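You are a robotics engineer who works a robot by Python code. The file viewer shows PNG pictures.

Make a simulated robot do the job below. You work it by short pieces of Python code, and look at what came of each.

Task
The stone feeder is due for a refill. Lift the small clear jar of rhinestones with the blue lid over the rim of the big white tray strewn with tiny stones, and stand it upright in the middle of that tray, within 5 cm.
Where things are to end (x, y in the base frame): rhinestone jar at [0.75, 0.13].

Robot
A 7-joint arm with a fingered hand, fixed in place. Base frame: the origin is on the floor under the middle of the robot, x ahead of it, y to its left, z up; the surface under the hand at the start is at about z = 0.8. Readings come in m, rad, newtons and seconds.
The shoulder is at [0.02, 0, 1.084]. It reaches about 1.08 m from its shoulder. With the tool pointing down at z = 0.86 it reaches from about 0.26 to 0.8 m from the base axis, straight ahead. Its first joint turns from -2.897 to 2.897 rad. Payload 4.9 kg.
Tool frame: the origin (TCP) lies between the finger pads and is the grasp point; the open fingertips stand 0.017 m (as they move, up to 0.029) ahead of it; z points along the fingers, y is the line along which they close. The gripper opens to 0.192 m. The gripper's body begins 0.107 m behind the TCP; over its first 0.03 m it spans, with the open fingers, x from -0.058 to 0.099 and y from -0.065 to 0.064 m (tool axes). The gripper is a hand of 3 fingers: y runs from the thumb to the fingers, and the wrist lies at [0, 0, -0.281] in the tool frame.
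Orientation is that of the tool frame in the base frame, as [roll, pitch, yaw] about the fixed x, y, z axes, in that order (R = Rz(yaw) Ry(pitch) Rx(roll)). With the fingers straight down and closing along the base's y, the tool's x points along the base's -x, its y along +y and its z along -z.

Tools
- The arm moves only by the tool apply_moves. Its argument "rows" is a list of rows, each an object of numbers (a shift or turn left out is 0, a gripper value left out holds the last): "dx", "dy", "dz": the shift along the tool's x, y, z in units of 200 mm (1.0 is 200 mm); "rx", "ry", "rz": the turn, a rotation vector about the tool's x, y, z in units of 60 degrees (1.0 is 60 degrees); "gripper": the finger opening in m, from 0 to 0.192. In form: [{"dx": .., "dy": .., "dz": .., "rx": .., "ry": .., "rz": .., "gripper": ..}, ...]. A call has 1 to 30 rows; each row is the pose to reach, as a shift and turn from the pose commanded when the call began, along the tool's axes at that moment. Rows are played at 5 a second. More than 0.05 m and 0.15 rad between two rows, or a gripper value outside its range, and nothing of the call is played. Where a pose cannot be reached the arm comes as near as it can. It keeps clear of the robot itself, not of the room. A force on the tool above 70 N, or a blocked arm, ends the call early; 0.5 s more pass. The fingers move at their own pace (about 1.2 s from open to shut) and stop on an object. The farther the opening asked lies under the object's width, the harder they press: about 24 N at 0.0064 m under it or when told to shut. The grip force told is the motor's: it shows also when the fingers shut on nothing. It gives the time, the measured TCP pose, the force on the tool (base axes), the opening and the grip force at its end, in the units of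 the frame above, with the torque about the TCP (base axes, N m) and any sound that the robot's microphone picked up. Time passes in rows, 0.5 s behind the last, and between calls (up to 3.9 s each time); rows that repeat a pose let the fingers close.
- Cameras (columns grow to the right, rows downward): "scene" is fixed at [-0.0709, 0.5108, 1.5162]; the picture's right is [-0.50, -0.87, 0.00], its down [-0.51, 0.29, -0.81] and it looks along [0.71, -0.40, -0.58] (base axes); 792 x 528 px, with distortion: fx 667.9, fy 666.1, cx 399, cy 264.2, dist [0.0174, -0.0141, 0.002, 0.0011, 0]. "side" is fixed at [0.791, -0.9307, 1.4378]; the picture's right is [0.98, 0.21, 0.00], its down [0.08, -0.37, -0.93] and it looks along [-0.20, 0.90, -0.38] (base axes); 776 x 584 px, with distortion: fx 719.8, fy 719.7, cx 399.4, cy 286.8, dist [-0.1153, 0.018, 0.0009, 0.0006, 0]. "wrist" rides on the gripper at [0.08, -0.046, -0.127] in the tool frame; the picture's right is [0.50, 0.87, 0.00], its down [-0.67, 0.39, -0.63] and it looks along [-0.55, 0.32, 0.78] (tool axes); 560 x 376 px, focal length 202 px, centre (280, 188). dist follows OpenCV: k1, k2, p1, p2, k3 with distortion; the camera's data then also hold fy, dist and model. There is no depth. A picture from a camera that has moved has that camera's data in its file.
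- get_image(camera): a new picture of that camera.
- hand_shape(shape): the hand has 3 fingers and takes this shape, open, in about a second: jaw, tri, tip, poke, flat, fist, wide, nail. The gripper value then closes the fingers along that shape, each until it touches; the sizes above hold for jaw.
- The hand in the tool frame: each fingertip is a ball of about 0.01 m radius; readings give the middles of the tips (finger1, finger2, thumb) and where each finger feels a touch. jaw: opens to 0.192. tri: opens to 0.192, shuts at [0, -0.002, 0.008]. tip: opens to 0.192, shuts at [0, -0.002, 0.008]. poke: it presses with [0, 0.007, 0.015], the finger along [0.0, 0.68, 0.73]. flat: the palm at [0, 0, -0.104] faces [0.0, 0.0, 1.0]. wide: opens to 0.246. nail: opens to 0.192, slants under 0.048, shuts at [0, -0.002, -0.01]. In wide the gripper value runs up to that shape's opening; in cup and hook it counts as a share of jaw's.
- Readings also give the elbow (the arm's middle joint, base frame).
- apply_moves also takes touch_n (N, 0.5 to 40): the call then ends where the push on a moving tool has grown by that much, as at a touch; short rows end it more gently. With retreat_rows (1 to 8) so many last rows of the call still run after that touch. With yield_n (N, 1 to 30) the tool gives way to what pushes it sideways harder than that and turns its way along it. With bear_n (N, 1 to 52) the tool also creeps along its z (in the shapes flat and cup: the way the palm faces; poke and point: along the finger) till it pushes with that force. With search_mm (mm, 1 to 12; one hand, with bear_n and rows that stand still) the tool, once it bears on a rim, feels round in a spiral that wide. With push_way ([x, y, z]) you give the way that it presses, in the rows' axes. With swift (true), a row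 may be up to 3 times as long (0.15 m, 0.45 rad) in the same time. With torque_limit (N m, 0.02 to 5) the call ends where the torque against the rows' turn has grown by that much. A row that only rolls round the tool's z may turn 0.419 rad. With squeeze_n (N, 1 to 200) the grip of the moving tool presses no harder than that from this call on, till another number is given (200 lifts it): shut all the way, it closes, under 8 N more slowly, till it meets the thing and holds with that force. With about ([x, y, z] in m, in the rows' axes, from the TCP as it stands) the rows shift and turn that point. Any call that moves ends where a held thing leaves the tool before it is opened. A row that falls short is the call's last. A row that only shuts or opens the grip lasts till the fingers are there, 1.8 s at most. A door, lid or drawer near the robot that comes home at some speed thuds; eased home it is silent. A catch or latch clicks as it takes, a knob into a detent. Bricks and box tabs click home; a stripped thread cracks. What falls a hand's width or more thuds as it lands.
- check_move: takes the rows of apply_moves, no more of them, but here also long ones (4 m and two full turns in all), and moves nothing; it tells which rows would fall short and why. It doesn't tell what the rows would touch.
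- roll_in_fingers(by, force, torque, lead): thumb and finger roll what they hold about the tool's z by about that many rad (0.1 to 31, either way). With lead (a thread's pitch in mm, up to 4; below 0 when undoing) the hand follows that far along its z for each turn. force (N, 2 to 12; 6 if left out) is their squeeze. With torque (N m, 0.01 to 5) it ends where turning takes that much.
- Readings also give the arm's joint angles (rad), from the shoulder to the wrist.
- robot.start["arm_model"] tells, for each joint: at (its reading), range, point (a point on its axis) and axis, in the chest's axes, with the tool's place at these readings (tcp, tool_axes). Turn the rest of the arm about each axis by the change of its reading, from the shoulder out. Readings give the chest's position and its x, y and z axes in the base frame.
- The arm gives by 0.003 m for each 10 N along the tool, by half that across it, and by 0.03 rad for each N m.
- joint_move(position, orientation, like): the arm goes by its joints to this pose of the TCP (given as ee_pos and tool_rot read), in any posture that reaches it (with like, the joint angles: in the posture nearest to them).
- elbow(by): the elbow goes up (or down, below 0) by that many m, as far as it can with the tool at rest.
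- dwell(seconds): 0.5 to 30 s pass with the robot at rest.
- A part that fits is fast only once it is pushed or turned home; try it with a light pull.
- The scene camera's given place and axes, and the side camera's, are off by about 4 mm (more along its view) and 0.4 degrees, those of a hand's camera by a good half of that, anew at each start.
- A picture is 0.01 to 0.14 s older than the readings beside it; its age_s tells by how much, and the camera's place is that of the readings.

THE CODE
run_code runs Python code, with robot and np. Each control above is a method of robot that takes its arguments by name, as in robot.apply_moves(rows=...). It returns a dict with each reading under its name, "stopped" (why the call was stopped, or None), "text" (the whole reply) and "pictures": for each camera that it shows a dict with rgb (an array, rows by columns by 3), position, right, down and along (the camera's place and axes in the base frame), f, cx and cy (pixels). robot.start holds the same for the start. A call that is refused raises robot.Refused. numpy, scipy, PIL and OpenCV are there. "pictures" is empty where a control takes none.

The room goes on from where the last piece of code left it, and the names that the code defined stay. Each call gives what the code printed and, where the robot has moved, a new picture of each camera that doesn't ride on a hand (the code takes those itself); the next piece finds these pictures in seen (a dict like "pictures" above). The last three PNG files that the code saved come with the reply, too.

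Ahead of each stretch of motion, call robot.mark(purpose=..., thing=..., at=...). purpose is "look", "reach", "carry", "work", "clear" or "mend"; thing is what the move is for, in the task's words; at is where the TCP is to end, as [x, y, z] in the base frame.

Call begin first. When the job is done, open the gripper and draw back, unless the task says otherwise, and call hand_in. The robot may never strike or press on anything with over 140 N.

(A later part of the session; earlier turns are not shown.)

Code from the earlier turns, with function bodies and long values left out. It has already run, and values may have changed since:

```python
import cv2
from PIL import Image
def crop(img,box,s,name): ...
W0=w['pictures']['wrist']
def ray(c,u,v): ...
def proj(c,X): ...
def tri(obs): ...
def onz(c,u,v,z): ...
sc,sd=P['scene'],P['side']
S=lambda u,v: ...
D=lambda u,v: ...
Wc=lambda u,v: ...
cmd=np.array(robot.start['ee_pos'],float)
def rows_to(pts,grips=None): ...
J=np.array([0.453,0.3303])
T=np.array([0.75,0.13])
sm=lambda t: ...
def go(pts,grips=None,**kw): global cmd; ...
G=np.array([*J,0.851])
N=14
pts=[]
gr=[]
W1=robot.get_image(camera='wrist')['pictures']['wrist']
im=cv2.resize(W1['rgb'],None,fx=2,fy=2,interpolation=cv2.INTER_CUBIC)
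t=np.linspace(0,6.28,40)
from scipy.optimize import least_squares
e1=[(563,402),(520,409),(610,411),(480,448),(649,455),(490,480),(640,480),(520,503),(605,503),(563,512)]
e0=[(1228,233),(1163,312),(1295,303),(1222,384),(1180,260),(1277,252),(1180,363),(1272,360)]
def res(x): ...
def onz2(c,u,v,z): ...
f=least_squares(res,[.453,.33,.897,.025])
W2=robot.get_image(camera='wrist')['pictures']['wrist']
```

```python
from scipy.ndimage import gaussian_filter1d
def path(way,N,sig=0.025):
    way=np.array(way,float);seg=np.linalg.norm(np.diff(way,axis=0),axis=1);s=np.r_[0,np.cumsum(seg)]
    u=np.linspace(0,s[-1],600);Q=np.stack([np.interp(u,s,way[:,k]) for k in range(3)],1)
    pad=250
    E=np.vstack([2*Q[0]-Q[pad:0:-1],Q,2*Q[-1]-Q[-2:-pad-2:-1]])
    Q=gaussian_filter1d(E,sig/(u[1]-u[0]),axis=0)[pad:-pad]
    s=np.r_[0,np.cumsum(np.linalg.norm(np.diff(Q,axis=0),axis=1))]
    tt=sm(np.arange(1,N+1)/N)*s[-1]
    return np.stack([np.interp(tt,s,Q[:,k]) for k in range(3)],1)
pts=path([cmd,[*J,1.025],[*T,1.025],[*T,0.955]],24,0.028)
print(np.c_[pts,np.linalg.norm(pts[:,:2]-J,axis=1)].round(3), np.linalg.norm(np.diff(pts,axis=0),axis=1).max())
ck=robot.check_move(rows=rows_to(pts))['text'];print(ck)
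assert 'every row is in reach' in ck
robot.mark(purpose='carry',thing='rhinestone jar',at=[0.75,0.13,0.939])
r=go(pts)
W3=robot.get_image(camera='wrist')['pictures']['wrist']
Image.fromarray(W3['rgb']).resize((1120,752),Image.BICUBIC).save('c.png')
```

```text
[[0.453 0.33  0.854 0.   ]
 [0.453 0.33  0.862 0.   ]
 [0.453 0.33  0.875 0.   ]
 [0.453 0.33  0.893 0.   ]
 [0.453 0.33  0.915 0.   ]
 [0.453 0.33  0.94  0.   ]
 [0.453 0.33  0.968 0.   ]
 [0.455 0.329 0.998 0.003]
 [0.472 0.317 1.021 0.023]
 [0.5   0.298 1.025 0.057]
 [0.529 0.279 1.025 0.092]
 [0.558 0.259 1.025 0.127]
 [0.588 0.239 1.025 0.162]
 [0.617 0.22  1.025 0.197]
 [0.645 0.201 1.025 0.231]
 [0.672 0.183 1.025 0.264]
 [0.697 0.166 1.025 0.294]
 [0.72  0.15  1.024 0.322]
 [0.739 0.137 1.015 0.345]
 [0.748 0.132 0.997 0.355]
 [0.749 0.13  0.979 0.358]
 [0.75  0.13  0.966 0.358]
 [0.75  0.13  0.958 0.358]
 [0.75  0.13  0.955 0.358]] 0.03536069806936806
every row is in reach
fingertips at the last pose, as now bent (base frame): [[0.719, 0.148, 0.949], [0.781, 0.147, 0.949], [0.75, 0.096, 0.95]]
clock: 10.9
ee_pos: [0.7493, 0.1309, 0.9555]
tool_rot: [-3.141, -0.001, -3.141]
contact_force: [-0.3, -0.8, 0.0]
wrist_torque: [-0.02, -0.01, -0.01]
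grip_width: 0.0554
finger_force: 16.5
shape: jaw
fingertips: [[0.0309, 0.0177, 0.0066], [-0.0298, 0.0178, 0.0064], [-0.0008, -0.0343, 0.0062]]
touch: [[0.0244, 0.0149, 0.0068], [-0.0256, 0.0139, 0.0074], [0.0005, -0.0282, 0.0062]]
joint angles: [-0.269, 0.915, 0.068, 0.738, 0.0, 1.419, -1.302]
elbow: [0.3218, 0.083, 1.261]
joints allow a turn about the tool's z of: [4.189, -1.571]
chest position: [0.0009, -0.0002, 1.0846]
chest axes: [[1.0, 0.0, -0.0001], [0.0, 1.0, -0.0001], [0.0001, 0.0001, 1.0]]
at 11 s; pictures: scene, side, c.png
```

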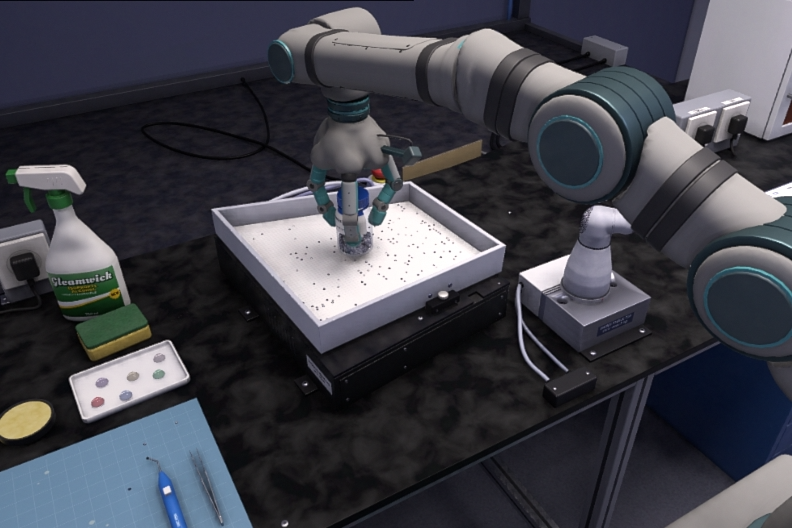

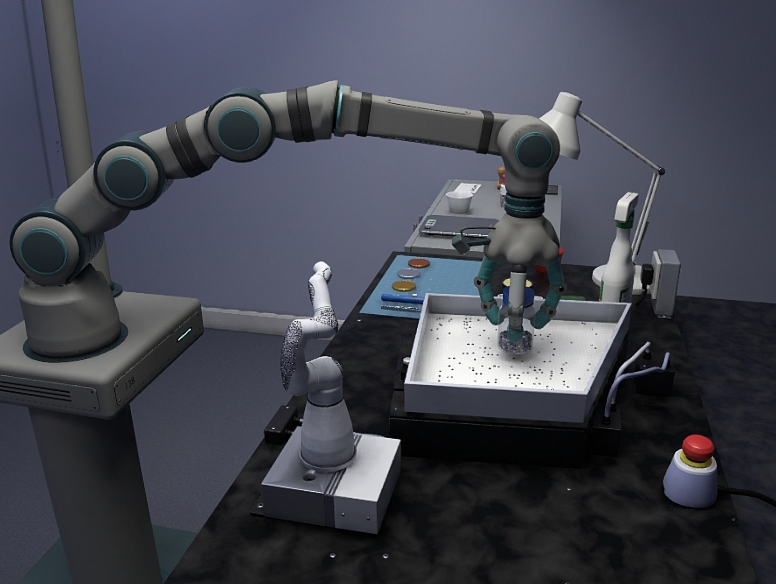

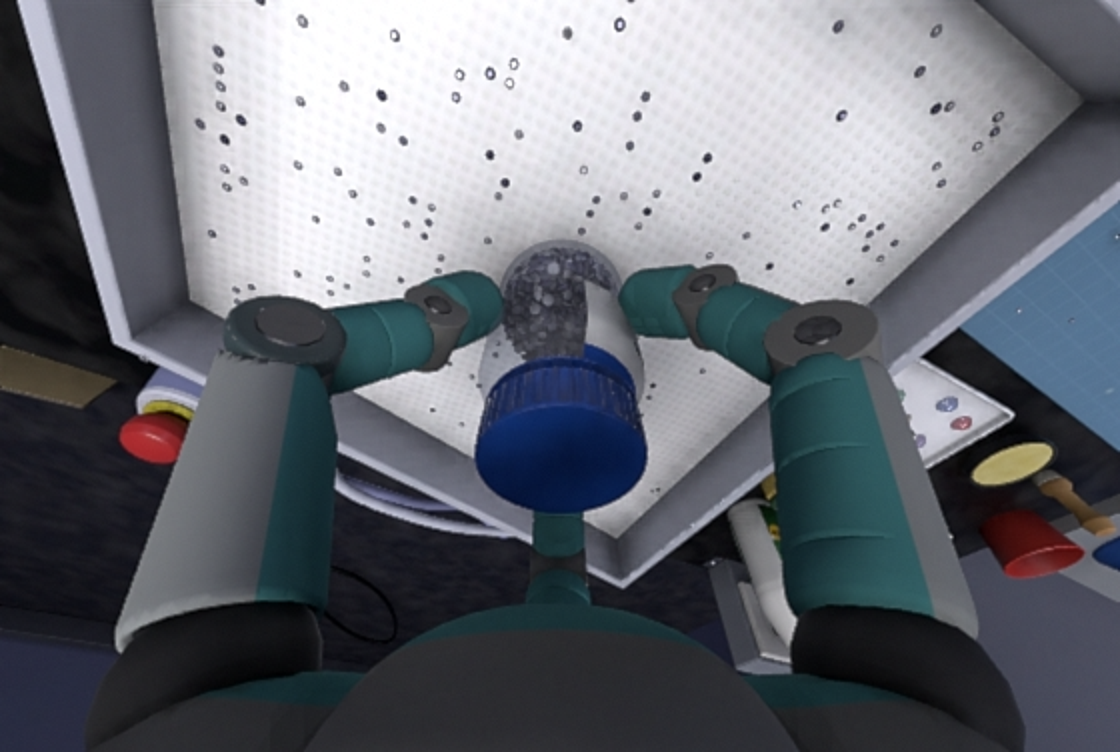

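```python
def ortho(c,z,cx=0.75,cy=0.13,h=0.09,n=720):
    g=np.linspace(h,-h,n);X,Y=np.meshgrid(cx+g,cy+g,indexing='ij')
    p=proj(c,np.stack([X.ravel(),Y.ravel(),np.full(n*n,z)],1)).reshape(n,n,2).astype(np.float32)
    im=cv2.remap(c['rgb'],p[...,0],p[...,1],cv2.INTER_CUBIC)
    cv2.circle(im,(n//2,n//2),int(0.028/h*n/2),(255,0,0),1);return im
Image.fromarray(np.hstack([ortho(sc,0.888),ortho(sd,0.888)])).save('a.png')
Image.fromarray(np.hstack([ortho(W0,0.888),ortho(W3,0.888)])).save('b.png')
print(tri([(W3,1083/2-.5,101/2-.5),D(237,173)]),tri([(W3,191/2-.5,299/2-.5),S(878,205)]))
```

```text
(array([0.5839, 0.2693, 0.8886]), [0.0029, 0.0029]) (array([ 0.865 , -0.042 ,  0.8831]), [0.0019, 0.0019])
at 11 s; pictures: a.png, b.png
```

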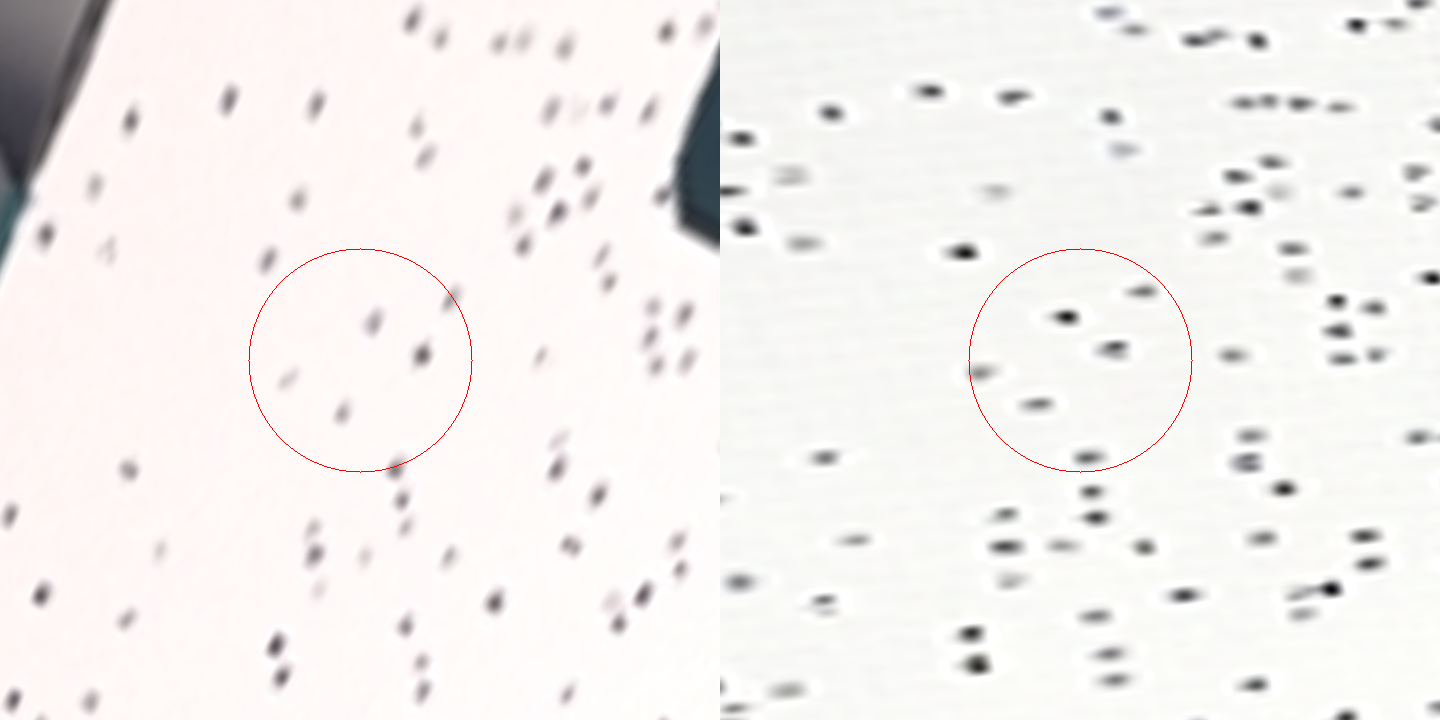

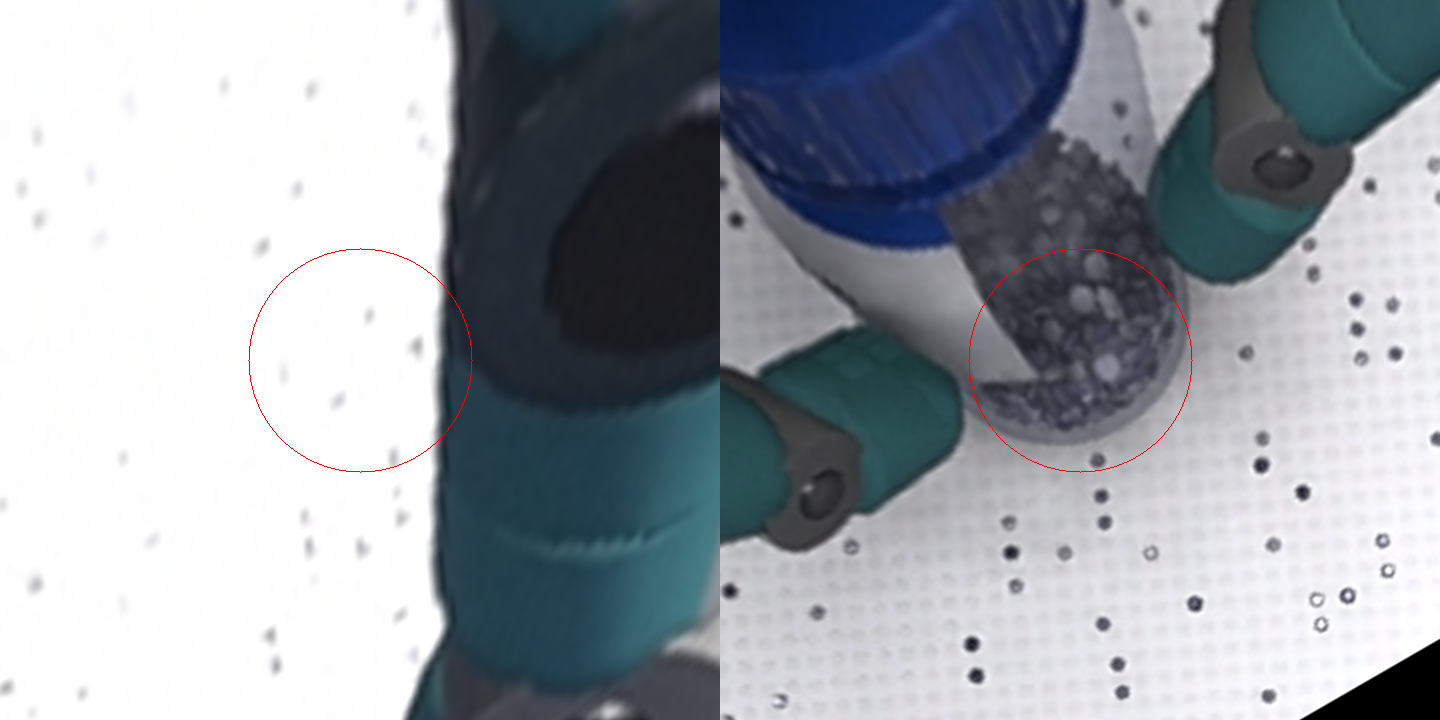

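```python
zs=[0.951,0.947,0.944,0.942,0.940,0.938,0.936,0.934,0.932,0.930,0.928]
r=go([[*T,z] for z in zs],touch_n=3)
W4=robot.get_image(camera='wrist')['pictures']['wrist']
Image.fromarray(W4['rgb']).resize((1120,752),Image.BICUBIC).save('c.png')
```

```text
clock: 12.7
ee_pos: [0.7518, 0.1303, 0.9434]
tool_rot: [-3.141, -0.001, -3.141]
contact_force: [-0.8, -0.4, -0.6]
wrist_torque: [0.0, 0.03, -0.01]
grip_width: 0.0559
finger_force: 15.9
shape: jaw
fingertips: [[0.0309, 0.0177, 0.0066], [-0.0298, 0.0178, 0.0064], [-0.0008, -0.0343, 0.0062]]
touch: [[0.0249, 0.0152, 0.0069], [-0.0245, 0.0141, 0.0072], [0.0007, -0.0269, 0.0054]]
joint angles: [-0.269, 0.92, 0.079, 0.745, 0.0, 1.4, -1.302]
elbow: [0.3257, 0.0818, 1.2575]
joints allow a turn about the tool's z of: [4.189, -1.571]
chest position: [0.0009, -0.0002, 1.0846]
chest axes: [[1.0, 0.0, -0.0001], [0.0, 1.0, -0.0001], [0.0001, 0.0001, 1.0]]
stopped in row 6: the force on the tool changed by as much as was asked; the commanded pose now lies on the row's line, as far along as the tool got
at 13 s; pictures: scene, side, c.png
```

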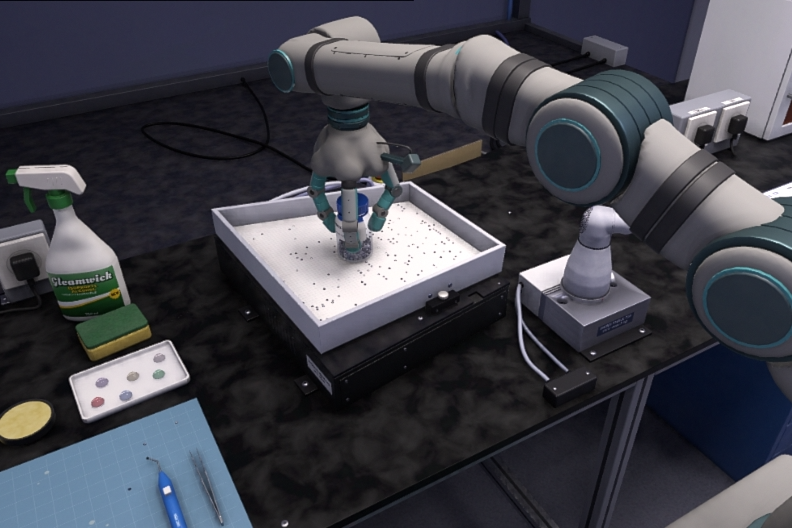

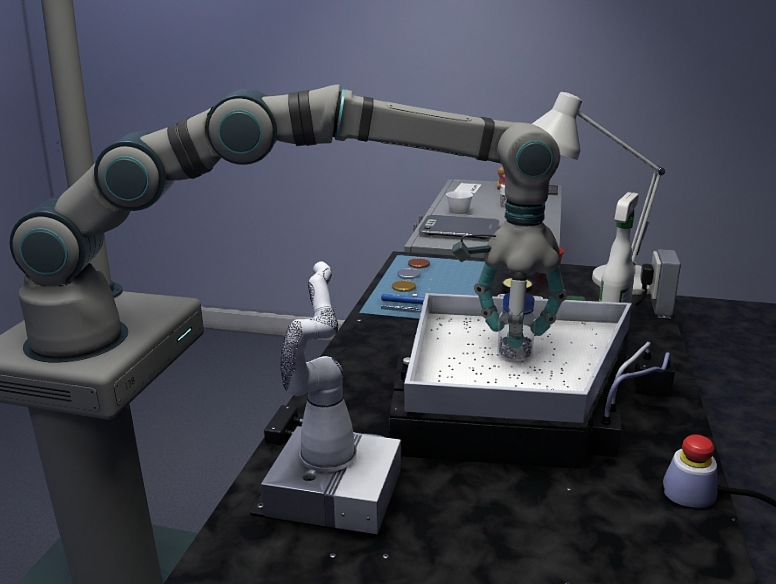

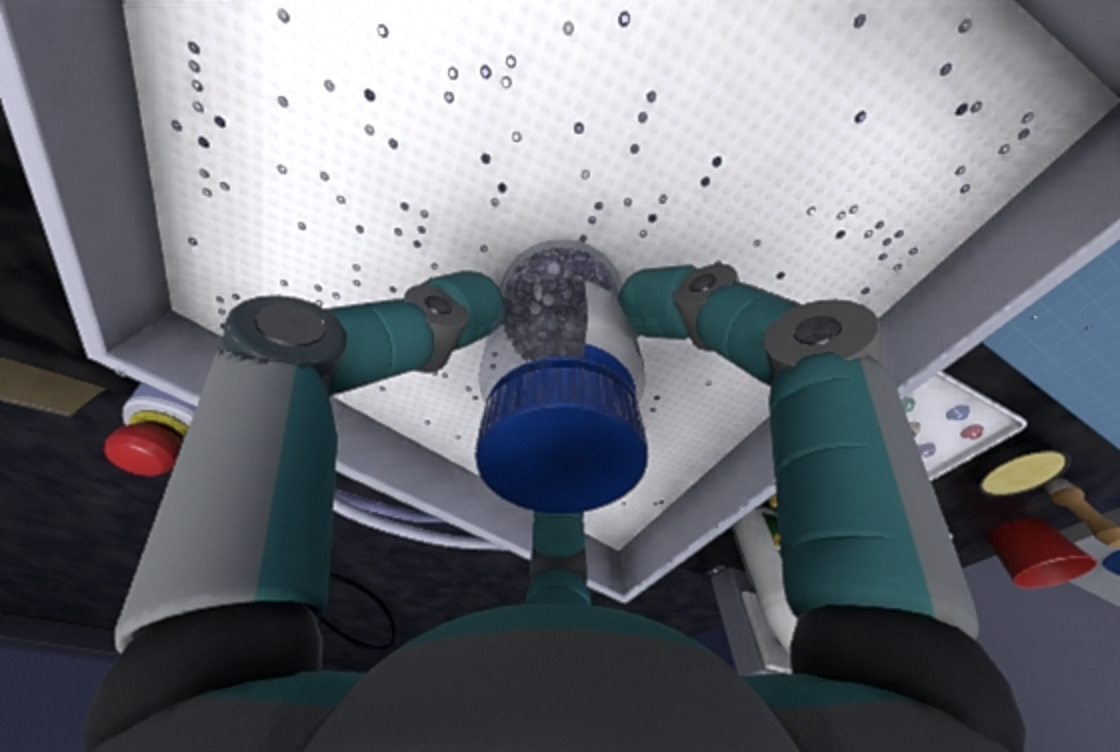

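```python
cmd=np.array([0.75,0.13,0.9434])
E=[0.66,0.13,1.10]
robot.mark(purpose='clear',thing='rhinestone jar',at=E)
p0=np.array([0.75,0.13,0.9425])
up=path([p0,[0.75,0.13,1.05],E],12,0.018)
pts=[p0]*4+list(up)
gr=[0.056,0.07,0.09,0.11]+[0.12]*len(up)
ck=robot.check_move(rows=rows_to(pts,gr))['text'];print(ck,up.round(3))
assert 'every row is in reach' in ck
r=go(pts,gr)
W5=robot.get_image(camera='wrist')['pictures']['wrist']
Image.fromarray(W5['rgb']).resize((1120,752),Image.BICUBIC).save('c.png')
```

```text
every row is in reach
fingertips at the last pose, as now bent (base frame): [[0.629, 0.148, 1.093], [0.69, 0.148, 1.093], [0.66, 0.096, 1.094]] [[0.75  0.13  0.947]
 [0.75  0.13  0.958]
 [0.75  0.13  0.975]
 [0.75  0.13  0.996]
 [0.75  0.13  1.02 ]
 [0.745 0.13  1.044]
 [0.727 0.13  1.062]
 [0.706 0.13  1.074]
 [0.688 0.13  1.084]
 [0.673 0.13  1.093]
 [0.664 0.13  1.098]
 [0.66  0.13  1.1  ]]
clock: 17.7
ee_pos: [0.6589, 0.1301, 1.0998]
tool_rot: [-3.141, -0.001, -3.141]
contact_force: [-0.3, -0.7, -0.4]
wrist_torque: [0.03, -0.01, -0.02]
grip_width: 0.1191
finger_force: 0.0
shape: jaw
fingertips: [[0.0598, 0.035, 0.0067], [-0.0615, 0.035, 0.0065], [0.0001, -0.0702, 0.0069]]
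joint angles: [-0.305, 0.52, 0.089, 1.021, 0.0, 1.511, -1.265]
elbow: [0.2355, 0.0674, 1.3676]
joints allow a turn about the tool's z of: [4.189, -1.745]
chest position: [0.0009, -0.0002, 1.0846]
chest axes: [[1.0, 0.0, -0.0001], [0.0, 1.0, -0.0001], [0.0001, 0.0001, 1.0]]
at 18 s; pictures: scene, side, c.png
```

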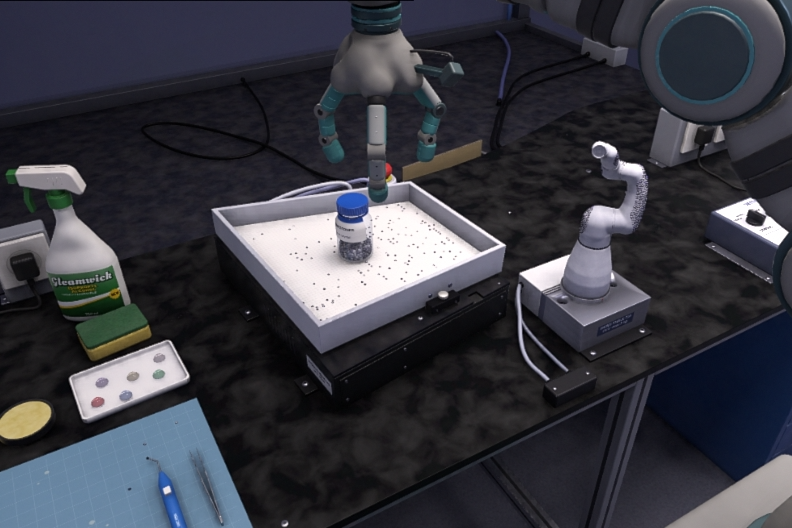

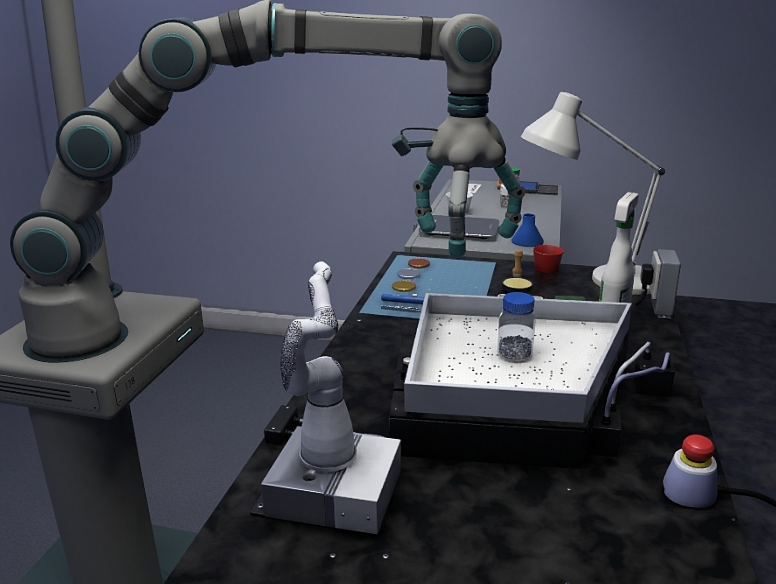

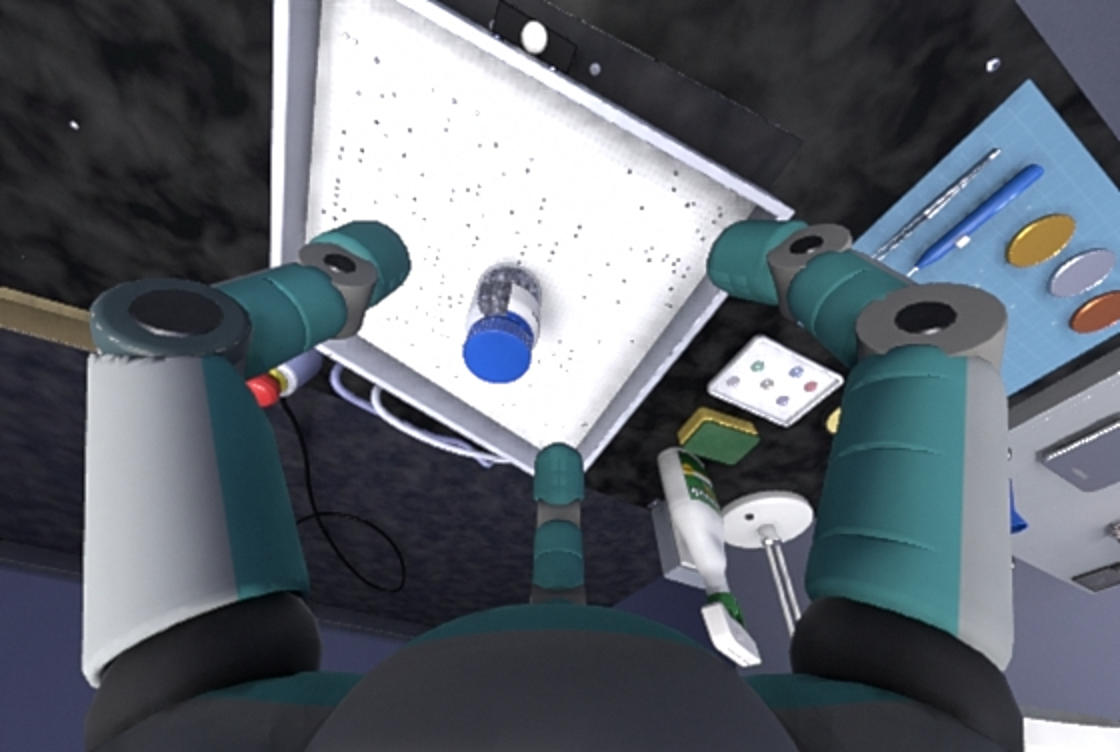

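```python
print('lid',tri([(seen['scene'],352,201.5),(seen['side'],518,297),(W5,497/2-.5,356/2-.5)]))
print('base',tri([(seen['scene'],355.5,251),(seen['side'],515,353.5)]))
```

```text
lid (array([0.7514, 0.1294, 0.9909]), [0.0031, 0.002, 0.0015])
base (array([0.7537, 0.1245, 0.8932]), [0.0015, 0.0015])
at 18 s; pictures: none, as the robot has not moved
```

Request:
hand_in()

```text
Handed in.
```

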